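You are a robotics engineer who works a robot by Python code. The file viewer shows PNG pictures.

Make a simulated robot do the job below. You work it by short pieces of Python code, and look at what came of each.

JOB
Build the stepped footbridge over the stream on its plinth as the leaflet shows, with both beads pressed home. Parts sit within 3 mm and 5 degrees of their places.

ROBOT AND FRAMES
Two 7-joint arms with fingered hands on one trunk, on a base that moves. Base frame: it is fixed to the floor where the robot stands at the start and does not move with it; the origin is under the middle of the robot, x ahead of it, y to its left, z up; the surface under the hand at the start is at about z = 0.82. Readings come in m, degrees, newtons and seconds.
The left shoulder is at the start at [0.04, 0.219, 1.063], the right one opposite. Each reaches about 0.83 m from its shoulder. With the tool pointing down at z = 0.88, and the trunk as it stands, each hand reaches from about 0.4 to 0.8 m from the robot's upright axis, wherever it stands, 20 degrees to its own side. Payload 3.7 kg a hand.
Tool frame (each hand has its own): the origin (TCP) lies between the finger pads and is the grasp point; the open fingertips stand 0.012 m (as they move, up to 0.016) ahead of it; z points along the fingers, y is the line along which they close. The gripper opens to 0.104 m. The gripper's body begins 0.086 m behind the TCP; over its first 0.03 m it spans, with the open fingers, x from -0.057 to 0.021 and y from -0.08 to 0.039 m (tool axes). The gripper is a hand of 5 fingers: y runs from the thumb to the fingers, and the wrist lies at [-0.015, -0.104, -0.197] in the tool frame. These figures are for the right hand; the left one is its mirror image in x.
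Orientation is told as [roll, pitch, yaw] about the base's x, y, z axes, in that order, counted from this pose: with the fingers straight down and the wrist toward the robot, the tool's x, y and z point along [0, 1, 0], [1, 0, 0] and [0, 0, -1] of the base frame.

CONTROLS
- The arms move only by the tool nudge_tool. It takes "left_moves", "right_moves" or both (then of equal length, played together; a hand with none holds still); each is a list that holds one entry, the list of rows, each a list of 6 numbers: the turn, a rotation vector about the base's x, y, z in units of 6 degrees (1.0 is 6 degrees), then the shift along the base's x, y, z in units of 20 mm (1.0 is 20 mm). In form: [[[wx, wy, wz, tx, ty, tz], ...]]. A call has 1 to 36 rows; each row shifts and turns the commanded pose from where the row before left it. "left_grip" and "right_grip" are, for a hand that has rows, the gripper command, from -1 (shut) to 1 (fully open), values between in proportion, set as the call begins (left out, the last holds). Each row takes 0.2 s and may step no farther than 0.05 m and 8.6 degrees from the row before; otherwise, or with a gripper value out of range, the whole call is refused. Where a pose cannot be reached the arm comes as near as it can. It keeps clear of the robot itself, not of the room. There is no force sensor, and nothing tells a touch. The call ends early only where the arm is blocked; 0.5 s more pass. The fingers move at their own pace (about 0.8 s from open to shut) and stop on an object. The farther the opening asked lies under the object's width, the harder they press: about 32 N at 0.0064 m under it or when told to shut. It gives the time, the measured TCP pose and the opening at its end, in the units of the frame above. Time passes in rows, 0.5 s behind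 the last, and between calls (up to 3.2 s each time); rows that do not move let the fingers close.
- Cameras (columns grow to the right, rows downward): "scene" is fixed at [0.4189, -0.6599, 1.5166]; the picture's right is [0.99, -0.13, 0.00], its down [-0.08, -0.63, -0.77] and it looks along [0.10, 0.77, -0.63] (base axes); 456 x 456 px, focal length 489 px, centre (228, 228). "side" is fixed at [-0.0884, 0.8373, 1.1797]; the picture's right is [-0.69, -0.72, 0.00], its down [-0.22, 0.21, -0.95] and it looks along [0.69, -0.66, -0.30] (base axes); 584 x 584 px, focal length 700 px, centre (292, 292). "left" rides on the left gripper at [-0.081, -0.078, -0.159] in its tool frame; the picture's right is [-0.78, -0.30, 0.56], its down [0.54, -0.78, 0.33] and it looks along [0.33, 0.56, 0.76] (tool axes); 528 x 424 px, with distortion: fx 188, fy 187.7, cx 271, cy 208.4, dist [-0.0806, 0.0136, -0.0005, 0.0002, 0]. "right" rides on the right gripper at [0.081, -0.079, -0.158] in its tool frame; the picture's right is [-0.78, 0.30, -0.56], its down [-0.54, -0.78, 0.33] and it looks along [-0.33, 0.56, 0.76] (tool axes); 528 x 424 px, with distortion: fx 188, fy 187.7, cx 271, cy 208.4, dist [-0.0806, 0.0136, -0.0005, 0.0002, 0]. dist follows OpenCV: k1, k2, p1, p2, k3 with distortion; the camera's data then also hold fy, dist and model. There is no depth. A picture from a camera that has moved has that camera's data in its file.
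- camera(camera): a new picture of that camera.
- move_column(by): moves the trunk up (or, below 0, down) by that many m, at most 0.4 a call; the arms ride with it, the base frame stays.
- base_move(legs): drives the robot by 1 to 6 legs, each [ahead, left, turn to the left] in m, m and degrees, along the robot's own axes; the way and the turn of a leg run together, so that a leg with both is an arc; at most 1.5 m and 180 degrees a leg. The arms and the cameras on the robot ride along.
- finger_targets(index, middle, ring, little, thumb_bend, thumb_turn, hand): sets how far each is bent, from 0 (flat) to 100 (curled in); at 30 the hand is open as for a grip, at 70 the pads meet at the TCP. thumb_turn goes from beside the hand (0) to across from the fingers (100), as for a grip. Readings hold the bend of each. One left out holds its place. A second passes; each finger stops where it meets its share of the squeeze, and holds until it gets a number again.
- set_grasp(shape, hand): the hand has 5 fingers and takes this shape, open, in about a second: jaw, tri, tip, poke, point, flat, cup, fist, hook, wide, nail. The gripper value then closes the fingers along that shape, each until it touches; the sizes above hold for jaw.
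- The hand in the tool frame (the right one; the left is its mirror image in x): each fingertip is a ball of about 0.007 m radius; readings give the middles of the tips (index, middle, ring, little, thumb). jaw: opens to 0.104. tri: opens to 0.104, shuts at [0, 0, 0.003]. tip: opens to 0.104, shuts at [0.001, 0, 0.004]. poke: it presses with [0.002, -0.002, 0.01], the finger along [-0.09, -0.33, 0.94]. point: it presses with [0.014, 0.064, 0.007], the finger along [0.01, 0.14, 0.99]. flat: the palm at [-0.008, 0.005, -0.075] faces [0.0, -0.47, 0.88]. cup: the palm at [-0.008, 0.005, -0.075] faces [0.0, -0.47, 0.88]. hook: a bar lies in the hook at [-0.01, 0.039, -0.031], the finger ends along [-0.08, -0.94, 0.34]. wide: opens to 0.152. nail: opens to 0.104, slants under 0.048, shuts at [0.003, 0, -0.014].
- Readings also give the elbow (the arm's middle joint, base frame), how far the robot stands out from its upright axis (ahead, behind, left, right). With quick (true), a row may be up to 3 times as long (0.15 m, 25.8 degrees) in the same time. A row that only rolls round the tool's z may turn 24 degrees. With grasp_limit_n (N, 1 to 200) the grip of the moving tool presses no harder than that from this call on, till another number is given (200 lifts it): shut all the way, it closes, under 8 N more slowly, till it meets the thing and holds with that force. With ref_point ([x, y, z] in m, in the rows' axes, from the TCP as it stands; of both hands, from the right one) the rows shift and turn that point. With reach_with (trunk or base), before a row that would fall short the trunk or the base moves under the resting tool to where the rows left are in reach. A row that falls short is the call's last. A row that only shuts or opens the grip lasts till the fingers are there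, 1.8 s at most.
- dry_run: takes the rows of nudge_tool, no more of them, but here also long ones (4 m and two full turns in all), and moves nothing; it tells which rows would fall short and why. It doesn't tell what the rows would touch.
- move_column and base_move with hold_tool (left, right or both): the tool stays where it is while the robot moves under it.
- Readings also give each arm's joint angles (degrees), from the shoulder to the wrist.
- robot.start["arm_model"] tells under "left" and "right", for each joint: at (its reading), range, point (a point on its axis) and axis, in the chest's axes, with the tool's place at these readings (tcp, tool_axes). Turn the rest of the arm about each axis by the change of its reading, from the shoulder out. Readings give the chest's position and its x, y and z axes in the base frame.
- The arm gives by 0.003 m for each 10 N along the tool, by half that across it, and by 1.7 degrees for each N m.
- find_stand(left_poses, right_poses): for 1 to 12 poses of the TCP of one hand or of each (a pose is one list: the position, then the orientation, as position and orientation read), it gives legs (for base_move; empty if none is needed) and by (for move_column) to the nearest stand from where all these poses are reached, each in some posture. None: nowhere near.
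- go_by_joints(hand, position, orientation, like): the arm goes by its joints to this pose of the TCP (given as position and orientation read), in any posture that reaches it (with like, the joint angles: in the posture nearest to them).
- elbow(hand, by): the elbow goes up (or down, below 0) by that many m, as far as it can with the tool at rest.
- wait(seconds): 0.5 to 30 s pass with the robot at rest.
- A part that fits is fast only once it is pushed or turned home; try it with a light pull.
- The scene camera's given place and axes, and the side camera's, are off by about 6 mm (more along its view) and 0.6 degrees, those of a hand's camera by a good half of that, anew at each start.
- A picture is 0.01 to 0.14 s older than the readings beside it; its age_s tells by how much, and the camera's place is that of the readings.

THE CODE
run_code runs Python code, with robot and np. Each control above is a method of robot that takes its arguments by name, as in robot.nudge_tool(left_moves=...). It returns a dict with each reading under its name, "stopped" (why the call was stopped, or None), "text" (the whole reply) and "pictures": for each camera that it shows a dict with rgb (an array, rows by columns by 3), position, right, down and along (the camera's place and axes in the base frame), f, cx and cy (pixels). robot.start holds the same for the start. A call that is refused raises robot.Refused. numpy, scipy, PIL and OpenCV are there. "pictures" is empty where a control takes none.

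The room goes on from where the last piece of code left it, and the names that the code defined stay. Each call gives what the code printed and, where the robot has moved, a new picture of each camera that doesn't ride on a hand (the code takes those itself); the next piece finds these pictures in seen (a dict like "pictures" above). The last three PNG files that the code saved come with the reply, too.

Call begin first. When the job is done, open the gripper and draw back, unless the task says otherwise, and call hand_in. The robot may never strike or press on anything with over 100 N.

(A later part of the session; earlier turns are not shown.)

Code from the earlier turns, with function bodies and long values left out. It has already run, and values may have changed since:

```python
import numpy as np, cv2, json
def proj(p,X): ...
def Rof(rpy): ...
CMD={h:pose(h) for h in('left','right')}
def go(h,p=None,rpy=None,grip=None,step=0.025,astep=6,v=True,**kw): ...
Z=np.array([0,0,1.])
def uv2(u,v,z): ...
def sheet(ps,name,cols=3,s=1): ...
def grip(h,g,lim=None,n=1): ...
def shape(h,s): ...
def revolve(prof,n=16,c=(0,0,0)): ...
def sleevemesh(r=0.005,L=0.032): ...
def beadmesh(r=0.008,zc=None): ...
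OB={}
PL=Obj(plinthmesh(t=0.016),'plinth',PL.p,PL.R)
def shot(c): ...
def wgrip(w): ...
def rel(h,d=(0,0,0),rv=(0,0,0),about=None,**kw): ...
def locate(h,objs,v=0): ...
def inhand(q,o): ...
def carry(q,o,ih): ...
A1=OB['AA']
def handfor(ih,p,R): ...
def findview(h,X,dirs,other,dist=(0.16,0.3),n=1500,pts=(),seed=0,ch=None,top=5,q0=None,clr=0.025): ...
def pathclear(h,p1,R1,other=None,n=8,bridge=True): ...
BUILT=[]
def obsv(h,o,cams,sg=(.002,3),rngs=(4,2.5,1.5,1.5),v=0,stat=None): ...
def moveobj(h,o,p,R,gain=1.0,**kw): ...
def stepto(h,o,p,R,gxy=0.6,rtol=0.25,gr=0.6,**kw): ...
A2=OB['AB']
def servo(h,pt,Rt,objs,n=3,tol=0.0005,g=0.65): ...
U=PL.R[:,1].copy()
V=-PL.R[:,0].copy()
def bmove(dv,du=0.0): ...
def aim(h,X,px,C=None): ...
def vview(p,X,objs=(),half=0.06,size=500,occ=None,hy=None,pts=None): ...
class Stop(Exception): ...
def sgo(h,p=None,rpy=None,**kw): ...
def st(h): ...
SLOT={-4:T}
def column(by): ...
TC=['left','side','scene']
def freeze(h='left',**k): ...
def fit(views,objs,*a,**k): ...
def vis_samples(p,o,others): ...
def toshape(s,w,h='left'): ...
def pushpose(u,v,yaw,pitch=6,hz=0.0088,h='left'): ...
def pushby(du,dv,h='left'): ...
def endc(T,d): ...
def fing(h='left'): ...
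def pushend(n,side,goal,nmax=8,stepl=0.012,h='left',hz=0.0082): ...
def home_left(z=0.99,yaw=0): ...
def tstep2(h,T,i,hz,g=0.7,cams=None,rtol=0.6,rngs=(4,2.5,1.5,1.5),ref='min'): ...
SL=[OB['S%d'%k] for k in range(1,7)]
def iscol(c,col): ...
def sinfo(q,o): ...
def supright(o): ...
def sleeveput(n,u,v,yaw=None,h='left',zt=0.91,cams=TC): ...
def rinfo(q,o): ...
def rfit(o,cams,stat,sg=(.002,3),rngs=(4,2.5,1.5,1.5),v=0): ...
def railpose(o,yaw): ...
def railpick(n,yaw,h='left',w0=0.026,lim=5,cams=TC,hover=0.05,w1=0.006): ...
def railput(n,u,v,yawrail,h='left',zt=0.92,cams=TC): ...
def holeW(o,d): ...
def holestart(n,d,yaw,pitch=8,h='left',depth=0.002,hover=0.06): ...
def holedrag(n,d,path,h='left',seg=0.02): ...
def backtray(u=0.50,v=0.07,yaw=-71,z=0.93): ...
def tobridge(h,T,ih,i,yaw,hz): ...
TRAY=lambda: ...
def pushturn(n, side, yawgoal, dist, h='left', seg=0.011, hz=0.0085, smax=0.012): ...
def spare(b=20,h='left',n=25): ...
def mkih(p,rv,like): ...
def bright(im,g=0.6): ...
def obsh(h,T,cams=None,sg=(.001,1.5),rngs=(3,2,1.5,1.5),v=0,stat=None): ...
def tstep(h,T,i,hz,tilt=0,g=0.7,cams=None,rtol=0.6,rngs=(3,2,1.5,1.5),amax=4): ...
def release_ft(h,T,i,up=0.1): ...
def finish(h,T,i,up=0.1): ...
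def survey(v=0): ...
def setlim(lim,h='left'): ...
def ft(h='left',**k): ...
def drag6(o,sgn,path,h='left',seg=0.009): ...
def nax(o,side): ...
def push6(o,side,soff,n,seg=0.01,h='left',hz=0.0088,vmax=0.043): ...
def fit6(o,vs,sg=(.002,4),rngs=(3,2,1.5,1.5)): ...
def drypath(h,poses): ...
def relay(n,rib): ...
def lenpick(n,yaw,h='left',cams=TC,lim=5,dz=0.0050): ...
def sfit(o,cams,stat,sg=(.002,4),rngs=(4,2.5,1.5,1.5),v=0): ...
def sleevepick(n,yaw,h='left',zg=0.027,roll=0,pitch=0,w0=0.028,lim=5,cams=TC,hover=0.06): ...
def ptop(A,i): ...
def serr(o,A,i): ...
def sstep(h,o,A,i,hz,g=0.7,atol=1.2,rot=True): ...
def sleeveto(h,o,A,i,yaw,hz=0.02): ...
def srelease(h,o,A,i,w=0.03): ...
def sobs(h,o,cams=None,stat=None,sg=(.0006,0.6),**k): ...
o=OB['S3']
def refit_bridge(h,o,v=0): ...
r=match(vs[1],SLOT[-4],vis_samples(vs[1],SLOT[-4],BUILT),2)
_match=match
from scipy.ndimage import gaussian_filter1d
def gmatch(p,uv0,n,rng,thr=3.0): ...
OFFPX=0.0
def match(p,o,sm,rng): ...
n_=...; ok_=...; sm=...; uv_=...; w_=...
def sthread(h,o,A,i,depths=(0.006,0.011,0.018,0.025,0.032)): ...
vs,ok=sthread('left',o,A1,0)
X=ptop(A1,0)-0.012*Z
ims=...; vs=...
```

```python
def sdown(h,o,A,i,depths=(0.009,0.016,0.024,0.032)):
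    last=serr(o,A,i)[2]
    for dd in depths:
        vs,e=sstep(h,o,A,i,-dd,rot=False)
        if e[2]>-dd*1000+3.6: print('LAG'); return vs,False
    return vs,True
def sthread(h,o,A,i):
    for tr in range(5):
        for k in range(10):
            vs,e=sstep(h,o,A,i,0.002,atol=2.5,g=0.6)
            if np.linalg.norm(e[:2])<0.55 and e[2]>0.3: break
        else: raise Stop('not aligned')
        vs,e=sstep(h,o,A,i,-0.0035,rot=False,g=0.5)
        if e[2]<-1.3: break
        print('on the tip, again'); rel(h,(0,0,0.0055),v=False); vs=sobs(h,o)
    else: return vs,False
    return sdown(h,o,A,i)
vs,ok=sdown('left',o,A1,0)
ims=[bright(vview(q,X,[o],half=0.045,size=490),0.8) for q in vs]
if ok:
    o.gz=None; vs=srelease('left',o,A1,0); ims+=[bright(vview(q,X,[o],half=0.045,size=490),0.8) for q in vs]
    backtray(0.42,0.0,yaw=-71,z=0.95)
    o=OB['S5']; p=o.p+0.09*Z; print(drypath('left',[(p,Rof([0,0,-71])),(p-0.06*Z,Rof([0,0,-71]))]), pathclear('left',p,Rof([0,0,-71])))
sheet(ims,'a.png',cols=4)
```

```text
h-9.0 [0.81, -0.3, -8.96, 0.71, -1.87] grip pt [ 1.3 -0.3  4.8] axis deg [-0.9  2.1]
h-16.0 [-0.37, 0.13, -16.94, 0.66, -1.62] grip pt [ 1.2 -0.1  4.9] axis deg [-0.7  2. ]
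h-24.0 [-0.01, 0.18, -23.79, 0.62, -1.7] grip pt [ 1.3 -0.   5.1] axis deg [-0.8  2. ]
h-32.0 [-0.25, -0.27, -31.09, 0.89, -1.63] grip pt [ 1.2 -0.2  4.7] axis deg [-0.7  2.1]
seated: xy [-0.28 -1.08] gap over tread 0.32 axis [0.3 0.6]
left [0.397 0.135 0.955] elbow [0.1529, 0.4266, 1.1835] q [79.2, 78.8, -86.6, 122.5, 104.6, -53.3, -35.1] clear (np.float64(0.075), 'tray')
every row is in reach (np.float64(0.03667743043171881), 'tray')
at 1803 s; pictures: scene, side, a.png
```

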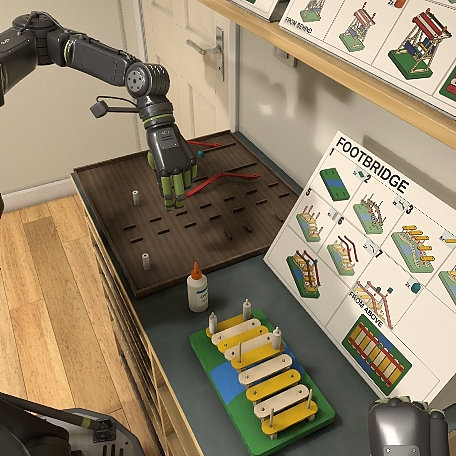

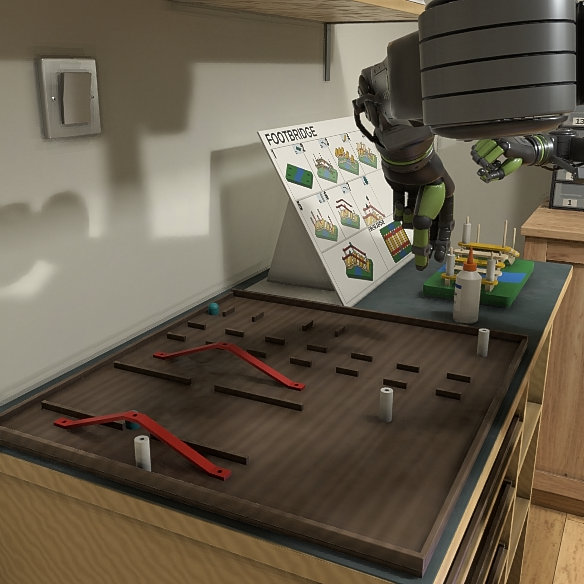

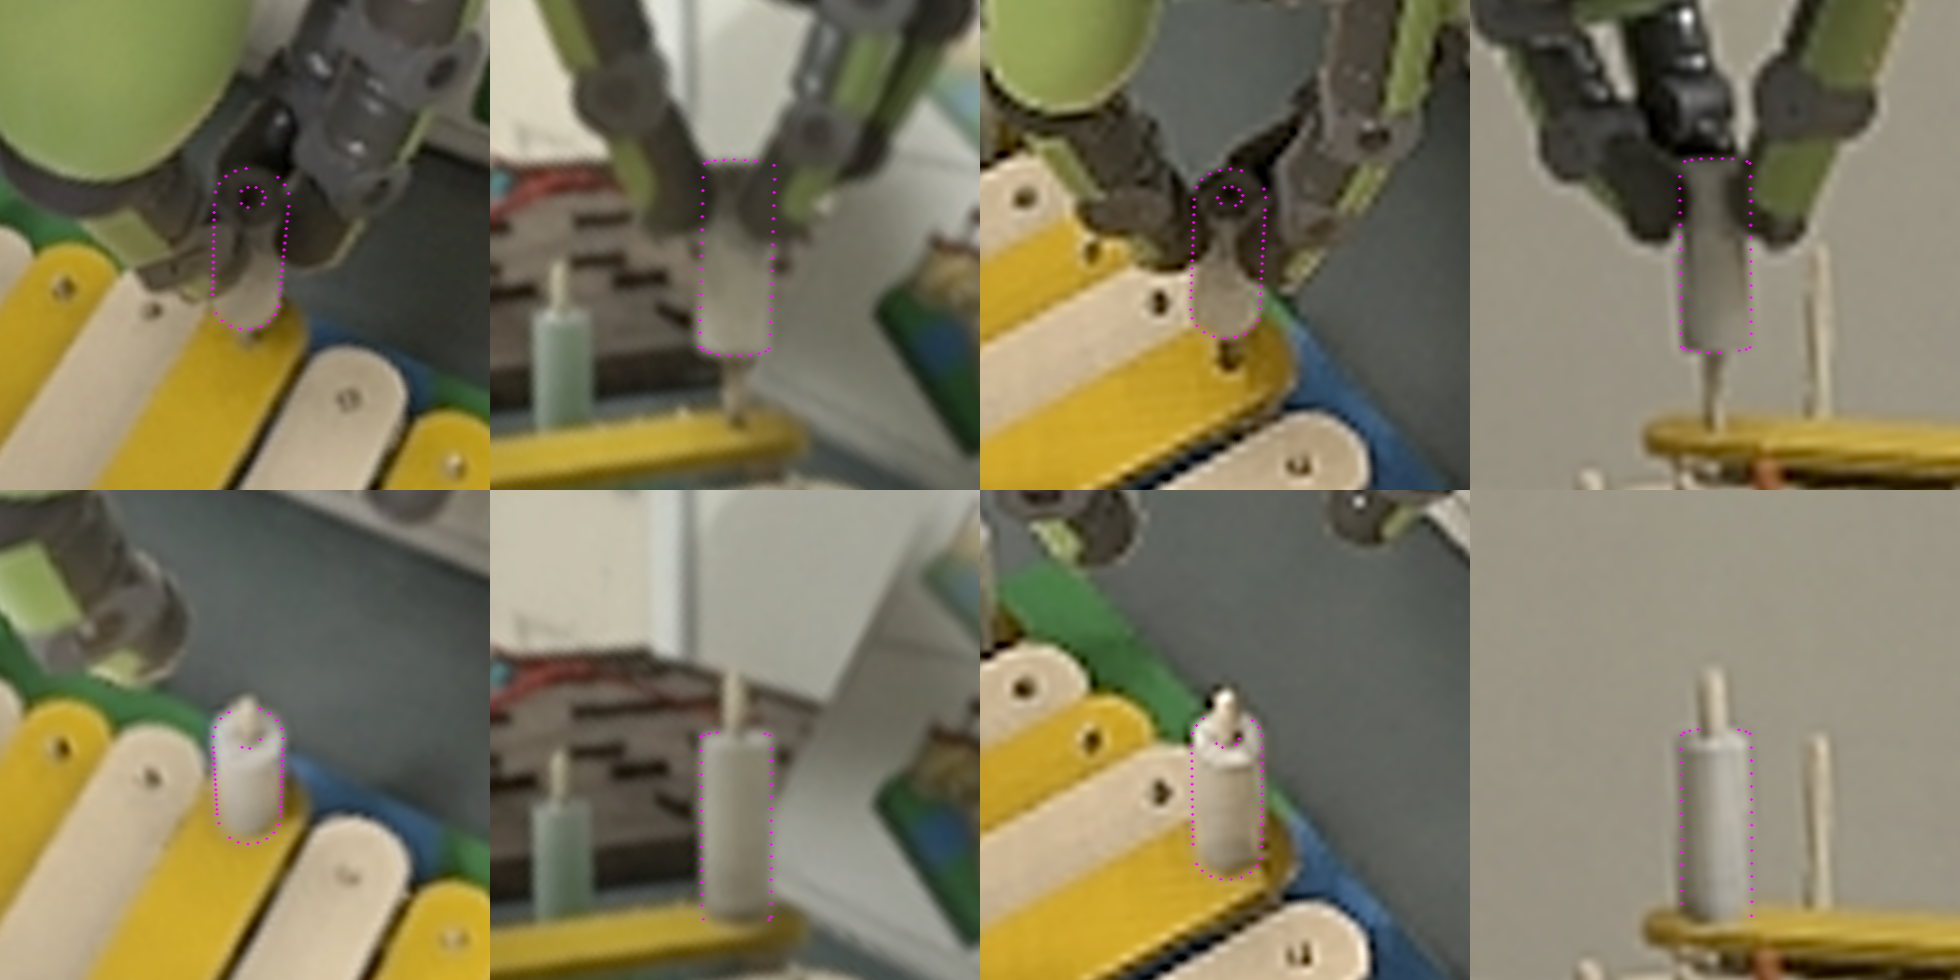

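```python
import inspect
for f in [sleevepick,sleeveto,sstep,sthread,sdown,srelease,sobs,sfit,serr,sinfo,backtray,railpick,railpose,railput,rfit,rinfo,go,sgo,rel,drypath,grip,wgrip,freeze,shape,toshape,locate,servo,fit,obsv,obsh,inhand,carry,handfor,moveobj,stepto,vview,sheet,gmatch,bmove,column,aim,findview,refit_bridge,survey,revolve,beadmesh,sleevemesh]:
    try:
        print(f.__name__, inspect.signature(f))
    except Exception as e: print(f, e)
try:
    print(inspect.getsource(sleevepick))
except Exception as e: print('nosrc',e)
print(st())
```

```text
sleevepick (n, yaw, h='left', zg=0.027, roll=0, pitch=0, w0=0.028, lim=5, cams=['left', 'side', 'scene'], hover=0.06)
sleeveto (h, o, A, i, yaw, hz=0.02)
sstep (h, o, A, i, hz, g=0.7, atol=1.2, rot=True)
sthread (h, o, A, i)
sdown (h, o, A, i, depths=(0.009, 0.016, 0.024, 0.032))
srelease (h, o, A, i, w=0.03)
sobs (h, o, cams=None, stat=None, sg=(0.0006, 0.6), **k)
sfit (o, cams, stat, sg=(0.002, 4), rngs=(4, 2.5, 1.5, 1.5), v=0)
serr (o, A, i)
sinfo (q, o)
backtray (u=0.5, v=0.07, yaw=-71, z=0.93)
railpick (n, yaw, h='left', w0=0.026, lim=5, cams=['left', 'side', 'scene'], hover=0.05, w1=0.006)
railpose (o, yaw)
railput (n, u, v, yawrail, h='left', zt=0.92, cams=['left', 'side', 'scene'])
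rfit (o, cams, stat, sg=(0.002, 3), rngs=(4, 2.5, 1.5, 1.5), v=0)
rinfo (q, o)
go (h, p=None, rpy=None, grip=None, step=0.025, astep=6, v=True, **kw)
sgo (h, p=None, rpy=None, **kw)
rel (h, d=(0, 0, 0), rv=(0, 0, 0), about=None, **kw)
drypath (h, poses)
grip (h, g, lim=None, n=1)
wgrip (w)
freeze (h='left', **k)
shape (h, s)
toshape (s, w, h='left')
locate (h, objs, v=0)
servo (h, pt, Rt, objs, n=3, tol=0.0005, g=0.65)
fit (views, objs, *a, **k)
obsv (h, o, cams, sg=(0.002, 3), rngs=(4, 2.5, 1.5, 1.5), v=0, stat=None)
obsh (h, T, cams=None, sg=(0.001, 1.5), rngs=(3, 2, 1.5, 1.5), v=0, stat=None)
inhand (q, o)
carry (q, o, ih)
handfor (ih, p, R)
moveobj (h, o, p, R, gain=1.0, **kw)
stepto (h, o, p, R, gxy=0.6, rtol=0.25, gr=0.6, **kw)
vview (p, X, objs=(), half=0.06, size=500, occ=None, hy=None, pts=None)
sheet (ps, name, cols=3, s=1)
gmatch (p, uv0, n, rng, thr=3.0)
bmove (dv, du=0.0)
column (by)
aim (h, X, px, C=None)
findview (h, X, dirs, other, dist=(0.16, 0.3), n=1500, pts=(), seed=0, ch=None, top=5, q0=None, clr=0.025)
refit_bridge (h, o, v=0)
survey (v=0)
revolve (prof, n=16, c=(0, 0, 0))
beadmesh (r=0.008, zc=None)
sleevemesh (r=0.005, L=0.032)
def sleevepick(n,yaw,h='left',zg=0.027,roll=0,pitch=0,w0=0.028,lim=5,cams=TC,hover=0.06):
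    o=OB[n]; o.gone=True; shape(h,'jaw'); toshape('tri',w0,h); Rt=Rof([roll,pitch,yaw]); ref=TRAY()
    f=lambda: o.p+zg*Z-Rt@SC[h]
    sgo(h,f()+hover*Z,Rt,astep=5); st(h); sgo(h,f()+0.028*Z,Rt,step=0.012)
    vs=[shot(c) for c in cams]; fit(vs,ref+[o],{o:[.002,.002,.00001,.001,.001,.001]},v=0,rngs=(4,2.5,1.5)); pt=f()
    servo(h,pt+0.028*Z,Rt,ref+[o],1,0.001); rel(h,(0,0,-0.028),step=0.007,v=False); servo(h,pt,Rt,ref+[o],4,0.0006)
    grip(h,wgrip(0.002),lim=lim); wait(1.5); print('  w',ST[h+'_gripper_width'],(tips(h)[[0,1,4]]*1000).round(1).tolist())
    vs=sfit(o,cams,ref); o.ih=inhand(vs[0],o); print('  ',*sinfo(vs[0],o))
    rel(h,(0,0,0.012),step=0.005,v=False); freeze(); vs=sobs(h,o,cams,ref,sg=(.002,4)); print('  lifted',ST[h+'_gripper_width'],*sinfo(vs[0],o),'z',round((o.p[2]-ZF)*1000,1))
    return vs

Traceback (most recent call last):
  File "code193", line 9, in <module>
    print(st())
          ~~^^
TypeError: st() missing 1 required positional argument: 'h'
at 1803 s; pictures: none, as the robot has not moved
```

```python
vs=sleevepick('S5',-71); o=OB['S5']
```

```text
left [0.344 0.08  0.923] elbow [0.1598, 0.4237, 1.1668] q [73.7, 76.9, -90.3, 135.5, 85.5, -45.6, -16.2] clear (np.float64(0.043), 'tray')
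  servo 1 err mm [-0.94  1.43 -1.55] deg [-0.14 -0.28  0.34] sd [0.64 0.35 1.2 ]
  servo 1 err mm [-0.06  0.5  -0.15] deg [-0.19 -0.3   0.3 ] sd [0.65 0.32 1.1 ]
  w 0.0037 [[-9.3, 7.7, 3.2], [9.2, 8.8, 4.4], [0.1, -10.9, 2.9]]
   grip pt [1.3 0.8 4.8] axis deg [2.1 2.1]
  lifted 0.005 grip pt [1.1 0.4 4.3] axis deg [2.  1.6] z 13.1
at 1817 s; pictures: scene, side
```

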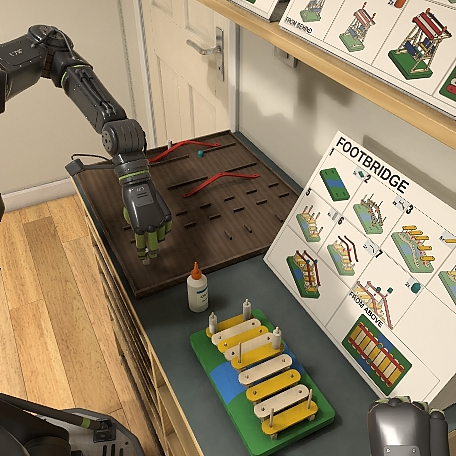

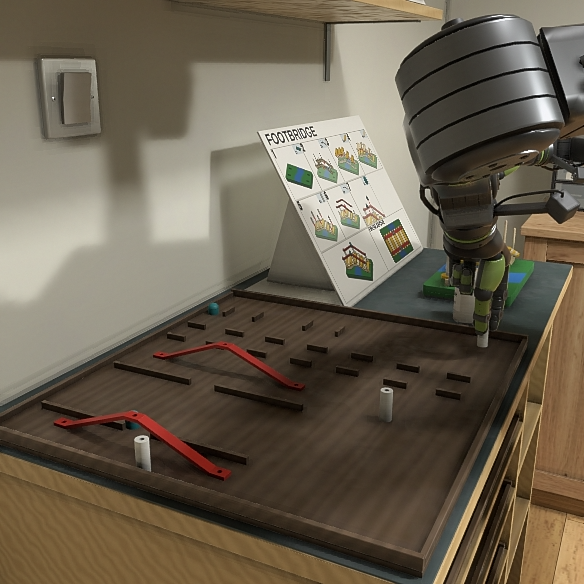

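```python
p,R=CMD['left']; sgo('left',np.r_[p[:2],0.995],R,step=0.02)
for y in (0,-20,-45):
    print(y,drypath('left',[(np.r_[ptop(A2,0)[:2],0.995],Rof([0,0,y])),(ptop(A2,0)-0.01*Z,Rof([0,0,y]))]))
vs,e=sleeveto('left',o,A2,0,0,hz=0.015)
vs,e=sstep('left',o,A2,0,0.006)
sheet([vview(q,ptop(A2,0),[o,A2],half=0.04,size=450) for q in vs[:4]],'a',cols=2)
```

```text
0 every row is in reach
-20 every row is in reach
-45 every row is in reach
(np.float64(0.035445111666565526), 'bridge')
left [ 0.49  -0.218  1.   ] elbow [0.3893, 0.0857, 1.1916] q [88.7, -2.4, -88.7, 93.8, 50.7, -96.2, 92.5] clear (np.float64(0.099), 'shelf')
 fit 0w:26/52(0.24) 0p:174/267(0.15) 0w:38/73(0.11) 0w:78/88(0.31) 0y:53/53(0.16) 0y:28/37(0.13) 0y:33/49(0.17) 0y:80/82(0.15) 0y:65/71(0.44) 0w:27/33(0.08) 0w:25/40(0.09) 0w:60/60(0.08) 0w:58/58(0.19) 0w:7/47(0.70) 0w:39/45(0.18) 0w:25/47(0.16) 1w:23/43(0.30) 1p:92/180(0.10) 1w:57/85(0.21) 1w:69/102(0.19) 1y:86/86(0.09) 1y:6/7(0.20) 1y:5/6(0.43) 1y:78/83(0.07) 1y:66/75(0.10) 1w:9/9(0.24) 1w:48/48(0.09) 1w:53/53(0.09) 1w:27/29(0.33) 1w:18/30(0.15) 1w:23/37(0.21) 2w:27/50(0.18) 2p:205/278(0.08) 2w:51/89(0.21) 2w:41/75(0.19) 2y:83/84(0.13) 2y:19/32(0.06) 2y:48/48(0.10) 2y:88/89(0.13) 2y:73/76(0.15) 2w:35/35(0.08) 2w:32/38(0.09) 2w:65/65(0.10) 2w:63/63(0.08) 2w:19/31(0.25) 2w:39/43(0.12) 2w:24/47(0.20) 3w:26/46(0.11) 3p:140/284(0.15) 3w:20/77(1.97) 3w:67/99(0.22) 3y:29/74(0.16) 3y:45/62(0.15) 3y:38/40(0.17) 3w:20/26(0.08) 3w:21/44(0.12) 3w:7/8(1.63) 3w:32/38(0.20) 3w:21/34(0.10)
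[ 1.  -4.9 33.3  0.6 -0.5] grip pt [ 1.2 -0.2  3.8] axis deg [1.7 1.2]
h15.0 [1.29, -0.08, 15.01, 0.01, -0.26] grip pt [ 1.2 -0.1  3.8] axis deg [1.7 1. ]
h6.0 [0.39, 0.31, 5.22, -0.14, -0.3] grip pt [1.  0.1 4. ] axis deg [1.7 0.9]
Traceback (most recent call last):
  File "code196", line 6, in <module>
    sheet([vview(q,ptop(A2,0),[o,A2],half=0.04,size=450) for q in vs[:4]],'a',cols=2)
    ~~~~~^^^^^^^^^^^^^^^^^^^^^^^^^^^^^^^^^^^^^^^^^^^^^^^^^^^^^^^^^^^^^^^^^^^^^^^^^^^^
  File "code9", line 19, in sheet
    S(name,out)
    ~^^^^^^^^^^
  File "code2", line 49, in S
    def S(name,im): Image.fromarray(np.asarray(im).astype(np.uint8)).save(name)
                    ~~~~~~~~~~~~~~~~~~~~~~~~~~~~~~~~~~~~~~~~~~~~~~~~~~~~~^^^^^^
ValueError: unknown file extension:
at 1826 s; pictures: scene, side
```

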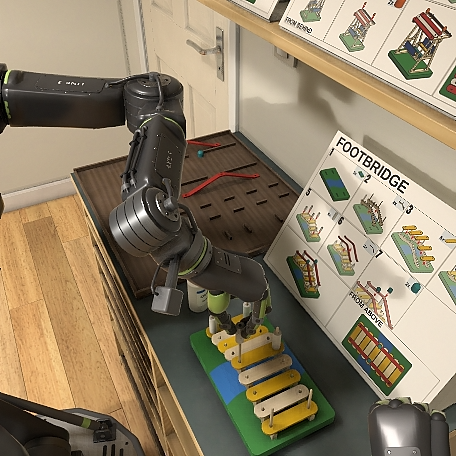

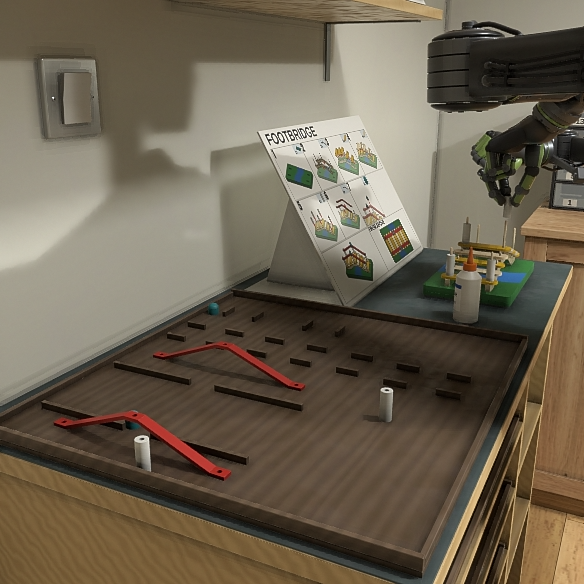

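```python
vs,ok=sthread('left',o,A2,0); print(ok)
sheet([vview(q,ptop(A2,0)-0.01*Z,[o,A2],half=0.04,size=450) for q in vs[:4]],'a.png',cols=2)
```

```text
h2.0 [-0.35, 0.67, 3.36, -0.01, -0.28] grip pt [0.9 0.1 3.7] axis deg [1.7 1.1]
h2.0 [-0.42, 0.07, 1.48, 0.17, -0.34] grip pt [0.9 0.  3.7] axis deg [1.7 1.3]
h-3.5 [-0.12, 0.02, -3.39, 0.42, -0.47] grip pt [ 0.8 -0.   3.9] axis deg [1.6 1.5]
h-9.0 [-0.61, 0.29, -8.41, 0.58, -0.64] grip pt [0.6 0.3 3.6] axis deg [1.5 1.6]
h-16.0 [0.53, -0.4, -16.53, 0.36, -0.6] grip pt [ 1.  -0.1  3.9] axis deg [1.5 1.5]
h-24.0 [-0.73, -0.0, -24.05, 0.43, -0.57] grip pt [ 1.3 -0.1  3.9] axis deg [1.3 1.4]
h-32.0 [-0.29, -0.36, -32.8, 0.12, -0.63] grip pt [0.9 0.1 4.1] axis deg [1.3 1.3]
True
at 1830 s; pictures: scene, side, a.png
```

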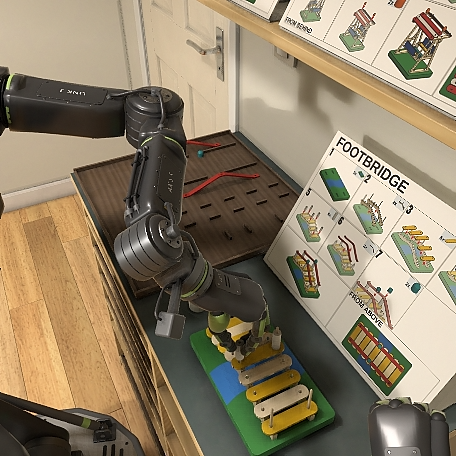

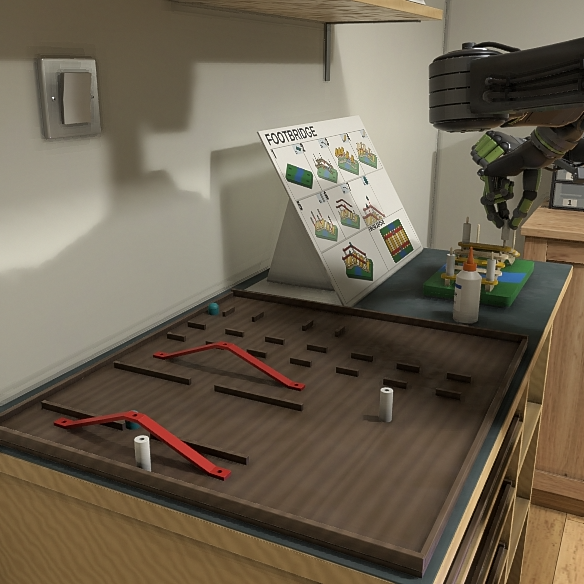

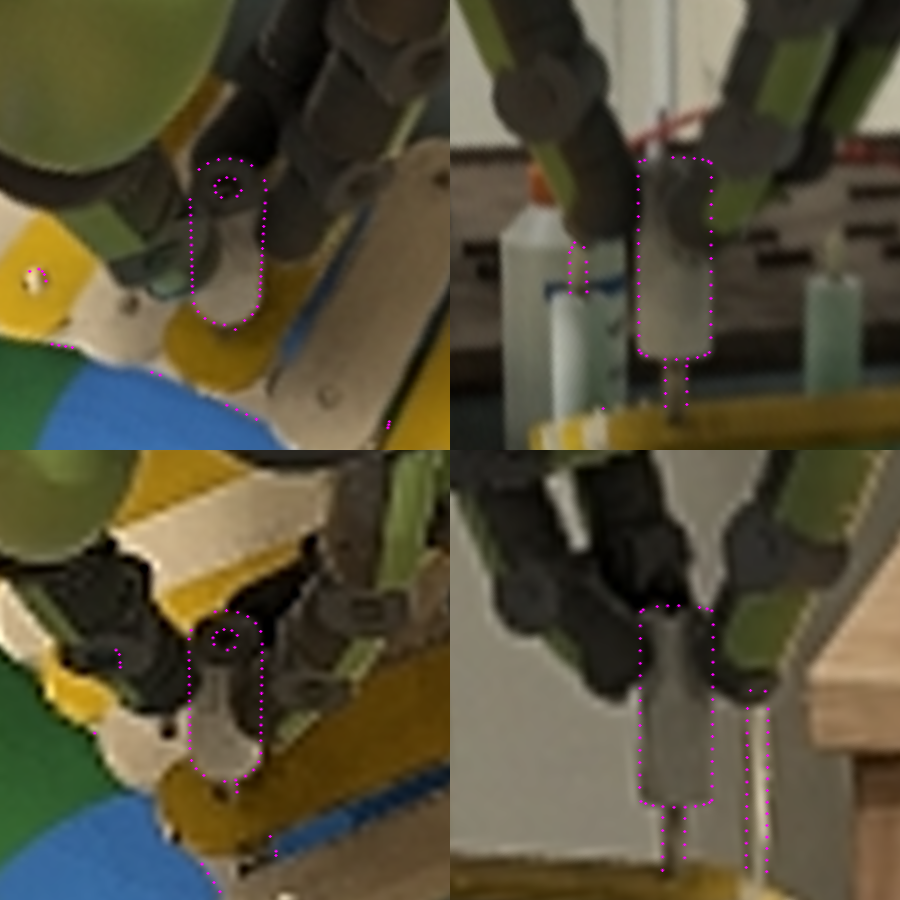

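```python
o.gz=None; vs=srelease('left',o,A2,0)
sheet([vview(q,ptop(A2,0)-0.02*Z,[o,A2],half=0.05,size=450) for q in vs[:4]],'a.png',cols=2)
for A in (A1,A2):
  for y in (0,-20,-45,-71):
    print(y,drypath('left',[(np.r_[ptop(A,-4)[:2],0.995],Rof([0,0,y])),(ptop(A,-4)-0.01*Z,Rof([0,0,y]))]))
backtray(0.42,0.15,-71,0.93)
```

```text
seated: xy [-0.23  0.43] gap over tread 0.09 axis [-0.1 -0.6]
0 every row is in reach
-20 every row is in reach
-45 every row is in reach
-71 every row is in reach
0 every row is in reach
-20 every row is in reach
-45 every row is in reach
-71 every row is in reach
left [0.35  0.277 0.934] elbow [0.046, 0.4354, 1.2016] q [77.0, 98.1, -90.7, 113.0, 121.8, -59.4, -69.6] clear (np.float64(0.054), 'tray')
at 1843 s; pictures: scene, side, a.png
```

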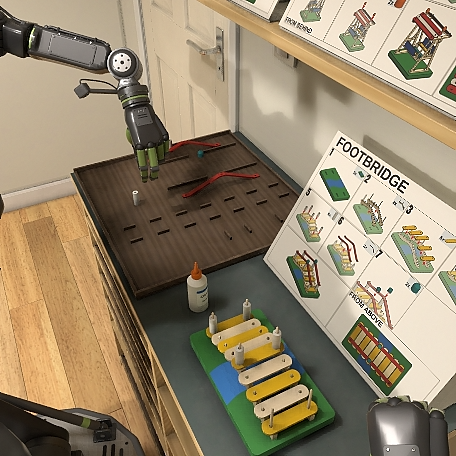

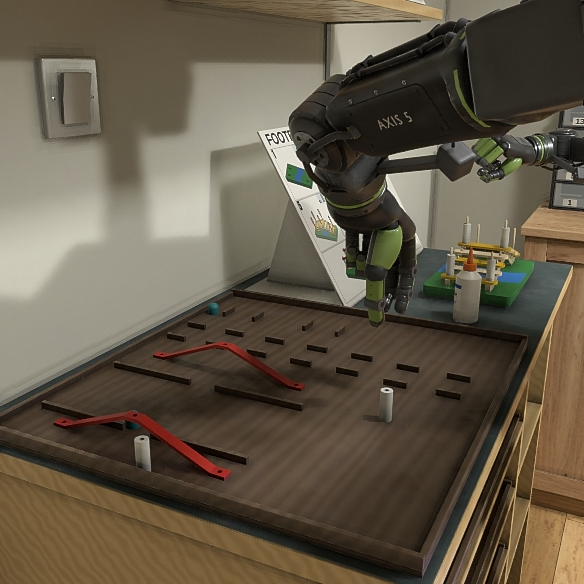

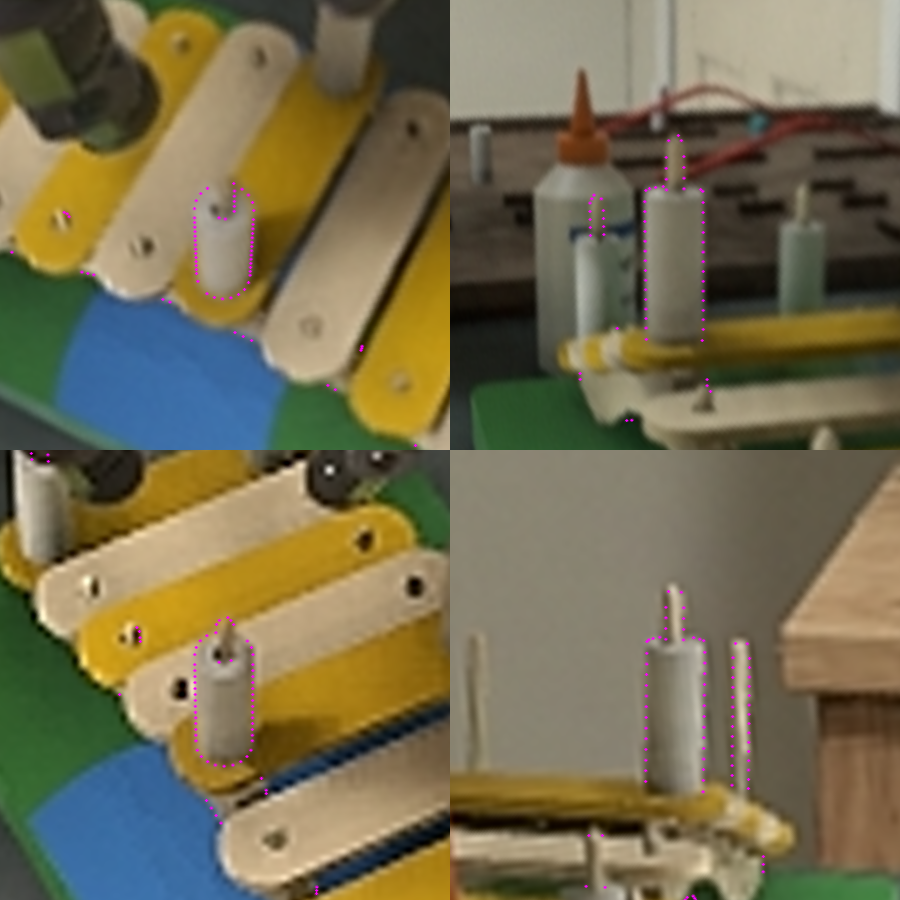

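```python
vs=sleevepick('S4',-71); o=OB['S4']
sheet([vview(q,o.p+0.02*Z,[o],half=0.04,size=450,occ=[]) for q in vs[:3]],'a.png',cols=3)
```

```text
left [0.319 0.305 0.923] elbow [0.0152, 0.4323, 1.205] q [80.5, 103.7, -97.2, 112.2, 123.5, -60.6, -77.2] clear (np.float64(0.043), 'tray')
  servo 1 err mm [-0.87  0.85 -0.19] deg [-0.36 -0.33 -0.11] sd [0.64 0.34 1.19]
  servo 1 err mm [0.19 0.49 0.41] deg [ 0.1  -0.09  0.03] sd [0.67 0.33 1.09]
  w 0.0038 [[-8.9, 4.2, 4.2], [9.8, 7.7, 3.8], [-0.1, -12.6, 2.9]]
   grip pt [ 1.1 -1.7  4.7] axis deg [-1.3  1. ]
  lifted 0.0051 grip pt [ 1.7 -1.2  5.7] axis deg [-1.8  1.4] z 12.2
at 1857 s; pictures: scene, side, a.png
```

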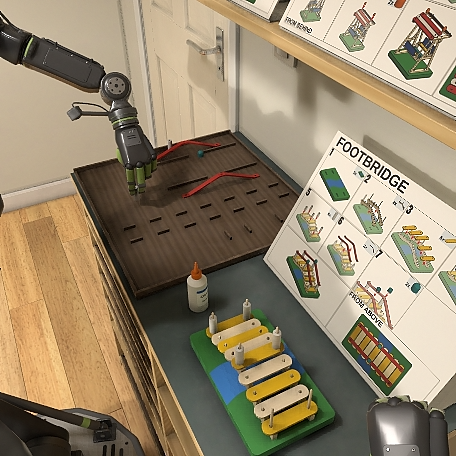

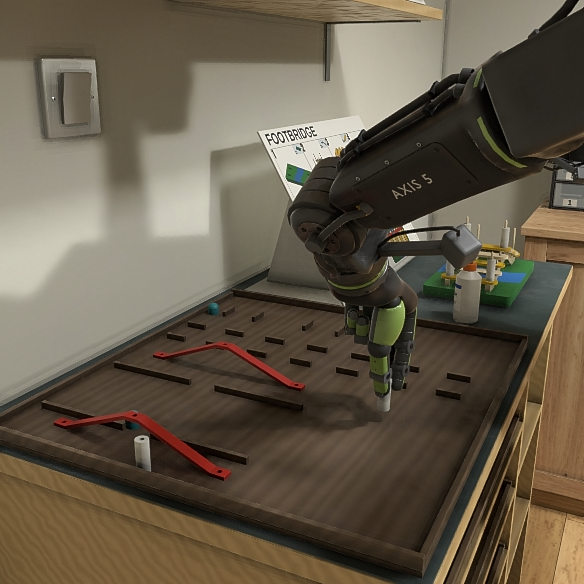

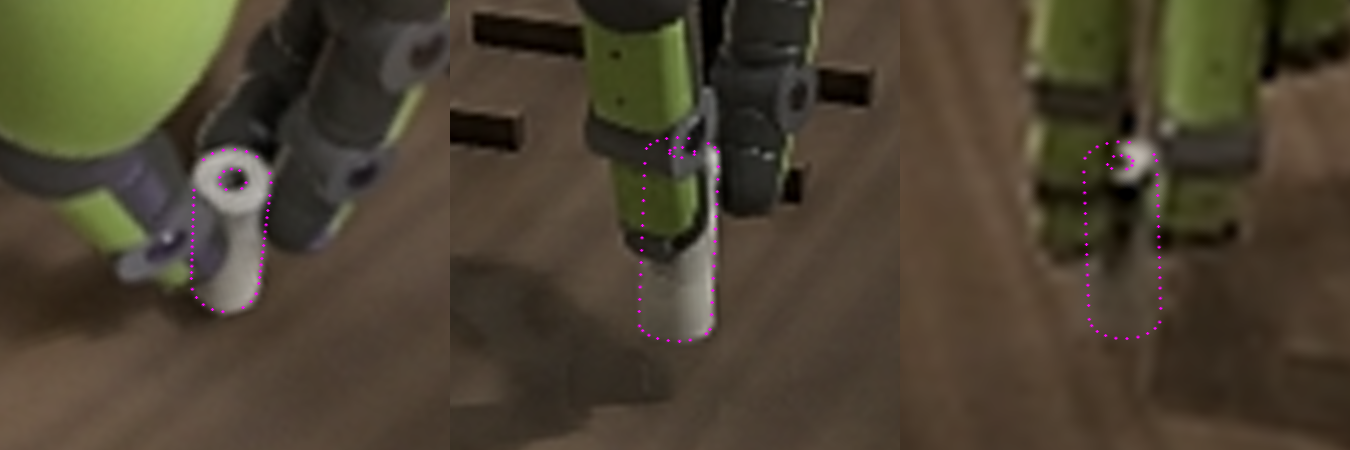

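```python
p,R=CMD['left']; sgo('left',np.r_[p[:2],0.995],R,step=0.02)
sgo('left',uv2(0.45,0.0,0.995),(0,0,-45),astep=4)
vs,e=sleeveto('left',o,A1,-4,-35,hz=0.018)
vs,e=sstep('left',o,A1,-4,0.007)
sheet([vview(q,ptop(A1,-4),[o,A1],half=0.04,size=450) for q in vs[:4]],'a.png',cols=2)
```

```text
(np.float64(0.010850595933607557), 'arm')
left [ 0.582 -0.288  1.   ] elbow [0.3856, 0.0623, 1.1818] q [86.9, -6.6, -85.0, 64.2, 62.5, -61.8, 40.6] clear (np.float64(0.1), 'shelf')
 fit 0w:32/52(0.11) 0p:224/256(0.18) 0w:51/70(0.24) 0w:12/32(0.51) 0y:65/66(0.20) 0y:15/16(0.09) 0y:53/53(0.12) 0y:83/85(0.09) 0y:69/74(0.39) 0w:40/41(0.08) 0w:43/43(0.09) 0w:68/68(0.17) 0w:63/63(0.13) 0w:37/43(0.16) 0w:33/47(0.12) 0w:32/44(0.15) 1w:24/45(0.22) 1p:106/180(0.14) 1w:54/86(0.13) 1w:47/79(0.14) 1y:86/86(0.07) 1y:6/7(0.15) 1y:3/5(0.13) 1y:80/84(0.06) 1y:56/68(0.12) 1w:9/9(0.21) 1w:48/48(0.07) 1w:53/54(0.06) 1w:27/30(0.29) 1w:17/30(0.11) 1w:22/37(0.17) 1w:33/36(0.20) 2w:33/53(0.20) 2p:216/278(0.09) 2w:51/89(0.30) 2w:41/69(0.20) 2y:82/84(0.08) 2y:35/37(0.07) 2y:53/54(0.08) 2y:88/89(0.14) 2y:63/72(0.16) 2w:32/32(0.06) 2w:43/43(0.09) 2w:65/65(0.12) 2w:63/63(0.09) 2w:37/42(0.15) 2w:38/43(0.11) 2w:29/47(0.17) 2w:28/46(0.55) 3w:25/45(0.18) 3p:143/284(0.14) 3w:20/77(1.08) 3w:57/72(0.22) 3y:30/74(0.15) 3y:46/62(0.12) 3y:31/36(0.18) 3w:23/26(0.09) 3w:20/44(0.16) 3w:7/8(0.13) 3w:30/38(0.17) 3w:23/34(0.19) 3w:9/34(1.82) 3w:18/34(0.17)
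[ 1.  -4.5 64.7  0.5 -0.5] grip pt [ 1.5 -1.7  4.8] axis deg [-1.6  1.6]
h18.0 [0.86, -0.48, 16.9, 0.51, -0.48] grip pt [ 1.5 -1.7  4.9] axis deg [-1.5  1.7]
h7.0 [0.65, 0.18, 7.26, 0.74, -0.4] grip pt [ 1.5 -1.6  5.1] axis deg [-1.4  1.8]
at 1869 s; pictures: scene, side, a.png
```

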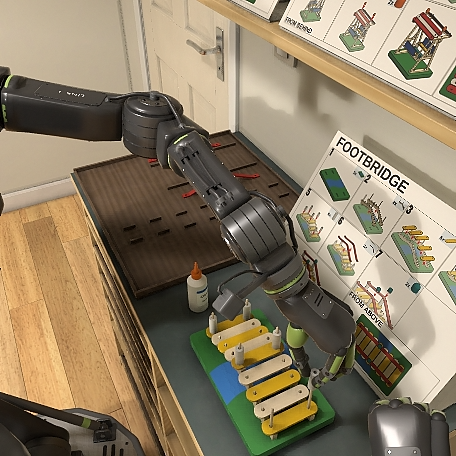

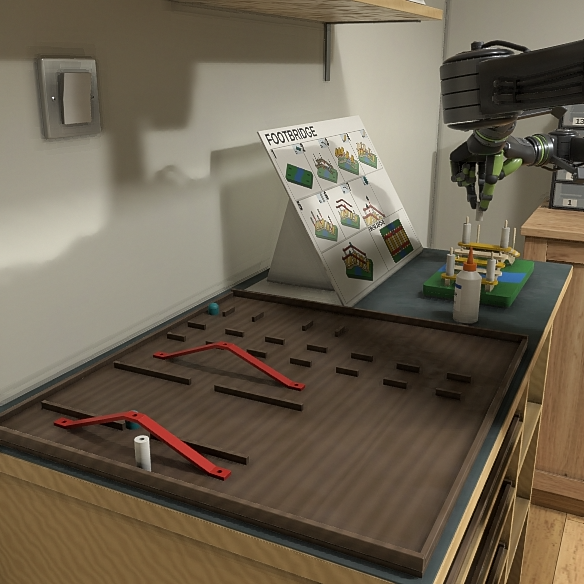

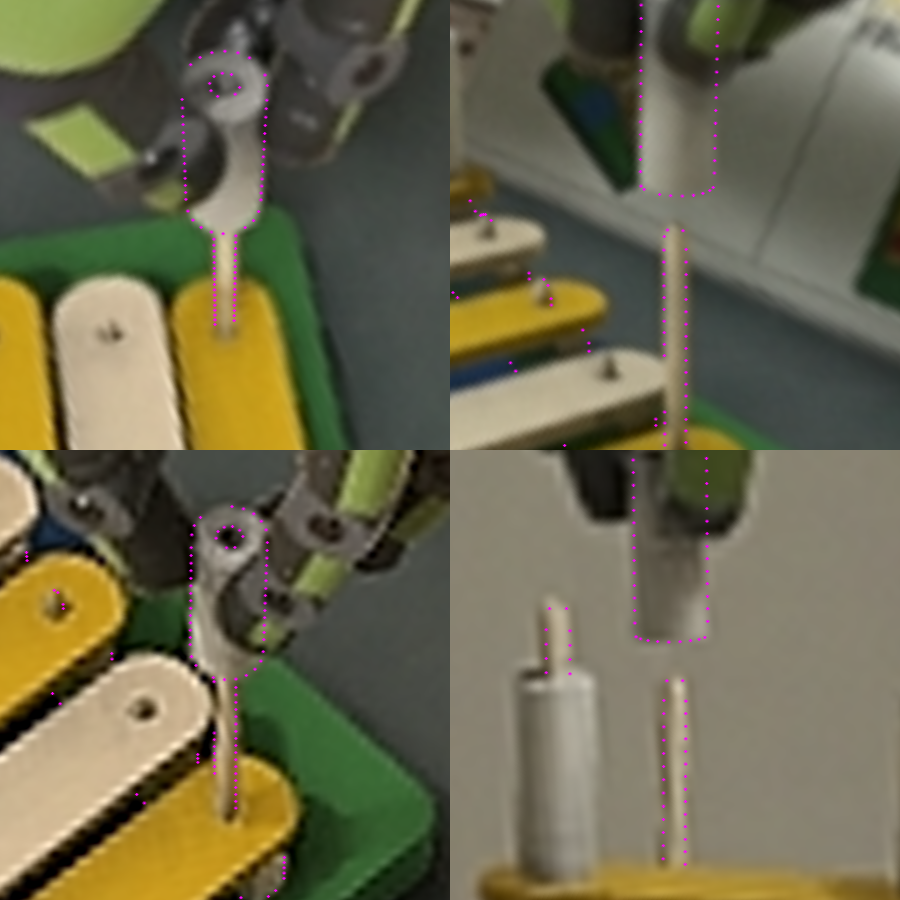

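```python
vs,ok=sthread('left',o,A1,-4); print(ok)
sheet([vview(q,ptop(A1,-4)-0.01*Z,[o,A1],half=0.04,size=450) for q in vs[:4]],'a.png',cols=2)
```

```text
h2.0 [-0.31, 0.49, 2.5, 0.76, -0.28] grip pt [ 1.6 -1.6  5. ] axis deg [-1.3  1.7]
h2.0 [0.17, 0.74, 1.77, 0.8, -0.28] grip pt [ 1.6 -1.6  5. ] axis deg [-1.2  1.7]
h2.0 [0.35, -0.2, 1.44, 0.73, -0.31] grip pt [ 1.6 -1.5  5.2] axis deg [-1.3  1.7]
h-3.5 [0.26, -0.73, -3.9, 0.85, -0.2] grip pt [ 1.7 -1.6  5.3] axis deg [-1.2  1.7]
h-9.0 [-0.32, -0.36, -8.63, 0.85, -0.24] grip pt [ 1.7 -1.5  5.4] axis deg [-1.2  1.7]
h-16.0 [-0.21, -0.5, -15.55, 0.62, -0.64] grip pt [ 1.9 -1.5  5.3] axis deg [-1.6  2. ]
h-24.0 [-0.55, -0.15, -23.66, 0.53, -0.73] grip pt [ 1.9 -1.3  5.9] axis deg [-1.9  1.9]
h-32.0 [-0.25, 0.24, -32.84, 0.46, -0.53] grip pt [ 1.7 -1.3  5.4] axis deg [-1.7  1.8]
True
at 1874 s; pictures: scene, side, a.png
```

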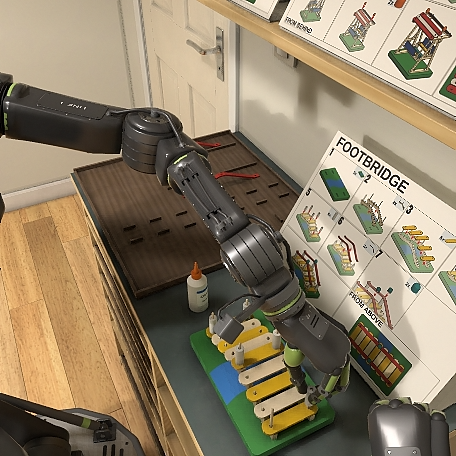

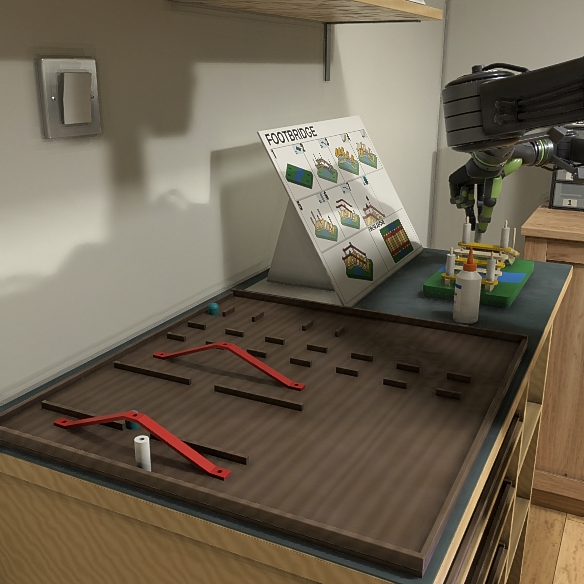

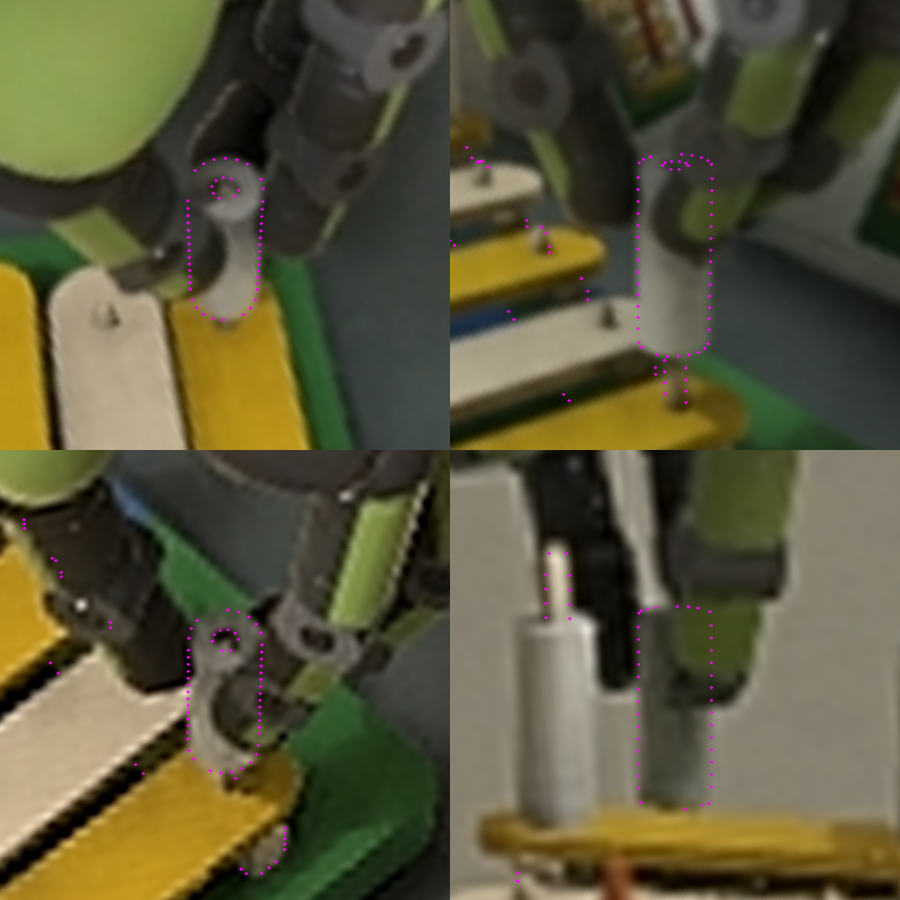

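```python
o.gz=None; vs=srelease('left',o,A1,-4,w=0.026)
sheet([vview(q,ptop(A1,-4)-0.02*Z,[o,A1],half=0.05,size=450) for q in vs[:4]],'a.png',cols=2)
p,R=CMD['left']; sgo('left',np.r_[p[:2],0.995],R)
sgo('left',uv2(0.49,0.03,0.99),(0,0,0)); st('left')
for n in ('S6','R2','B2','R1','B1'):
    q=OB[n].p
    print(n,[(y,drypath('left',[(np.r_[q[:2],0.95],Rof([0,0,y])),(np.r_[q[:2],0.85],Rof([0,0,y]))])[:22]) for y in (-71,-45,-20,0,19,45,70,109)])
```

```text
seated: xy [0.26 0.25] gap over tread 0.35 axis [-0.7 -0.4]
left [0.455 0.188 0.994] elbow [0.1596, 0.4257, 1.1863] q [82.0, 77.8, -82.2, 131.3, 58.1, -69.8, 58.3] clear (np.float64(0.112), 'shelf')
S6 [(-71, 'left hand would fall s'), (-45, 'every row is in reach'), (-20, 'every row is in reach'), (0, 'every row is in reach'), (19, 'every row is in reach'), (45, 'every row is in reach'), (70, 'every row is in reach'), (109, 'every row is in reach')]
R2 [(-71, 'left hand would fall s'), (-45, 'every row is in reach'), (-20, 'every row is in reach'), (0, 'every row is in reach'), (19, 'every row is in reach'), (45, 'every row is in reach'), (70, 'every row is in reach'), (109, 'every row is in reach')]
B2 [(-71, 'left hand would fall s'), (-45, 'every row is in reach'), (-20, 'every row is in reach'), (0, 'every row is in reach'), (19, 'every row is in reach'), (45, 'every row is in reach'), (70, 'every row is in reach'), (109, 'every row is in reach')]
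R1 [(-71, 'every row is in reach'), (-45, 'every row is in reach'), (-20, 'every row is in reach'), (0, 'every row is in reach'), (19, 'every row is in reach'), (45, 'every row is in reach'), (70, 'every row is in reach'), (109, 'every row is in reach')]
B1 [(-71, 'left hand would fall s'), (-45, 'left hand would fall s'), (-20, 'every row is in reach'), (0, 'every row is in reach'), (19, 'every row is in reach'), (45, 'every row is in reach'), (70, 'every row is in reach'), (109, 'left hand would fall s')]
at 1883 s; pictures: scene, side, a.png
```

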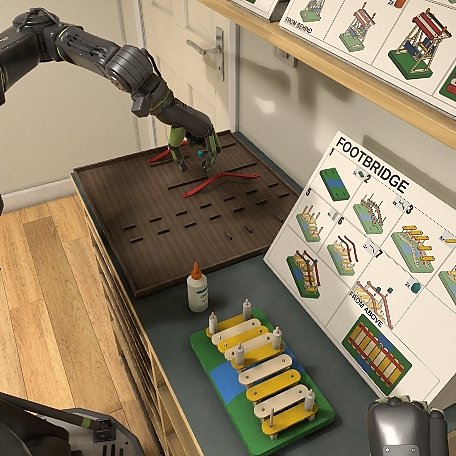

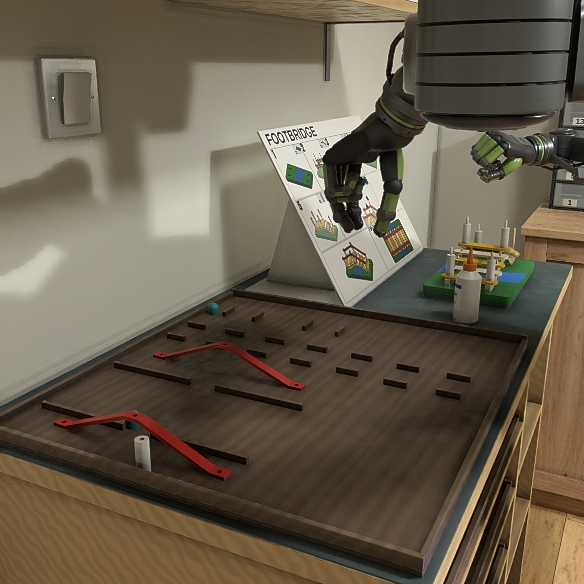

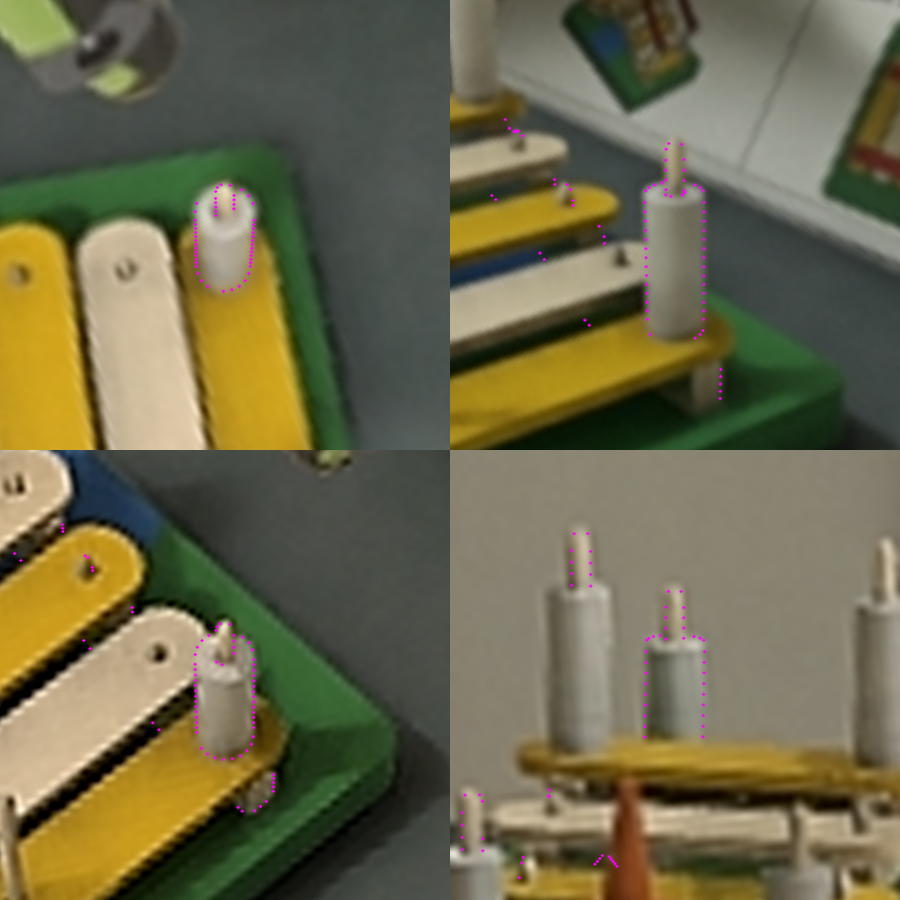

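```python
o=OB['S6']
sgo('left',uv2(0.54,0.30,0.97),(0,0,19)); sgo('left',np.r_[o.p[:2],0.93],(0,0,19)); st('left')
vs=[shot(c) for c in TC]; ref=TRAY(); print([k for k,v in OB.items() if v in ref])
fit(vs,ref,{o:[.002,.002,.00001,.001,.001,.001]},v=1,rngs=(5,4,2.5,1.5)); print(o.p@U,o.p@V)
sheet([vview(q,o.p+0.02*Z,ref,half=0.08,size=600,occ=[]) for q in vs[:3]],'a.png',cols=3)
```

```text
left [0.409 0.545 0.933] elbow [0.0348, 0.436, 1.2077] q [72.7, 100.9, -88.1, 87.0, 89.8, -38.5, 6.7] clear (np.float64(0.053), 'tray')
['R1', 'R2', 'S6']
 fit 0r:203/209(0.14) 0r:209/209(0.11) 0w:33/53(0.25) 1r:137/209(0.27) 1r:176/209(0.21) 1w:31/53(0.21) 2r:162/209(0.15) 2r:171/209(0.21) 2w:19/39(0.20)
0.5619396262716754 0.38251149251528205
at 1888 s; pictures: scene, side, a.png
```

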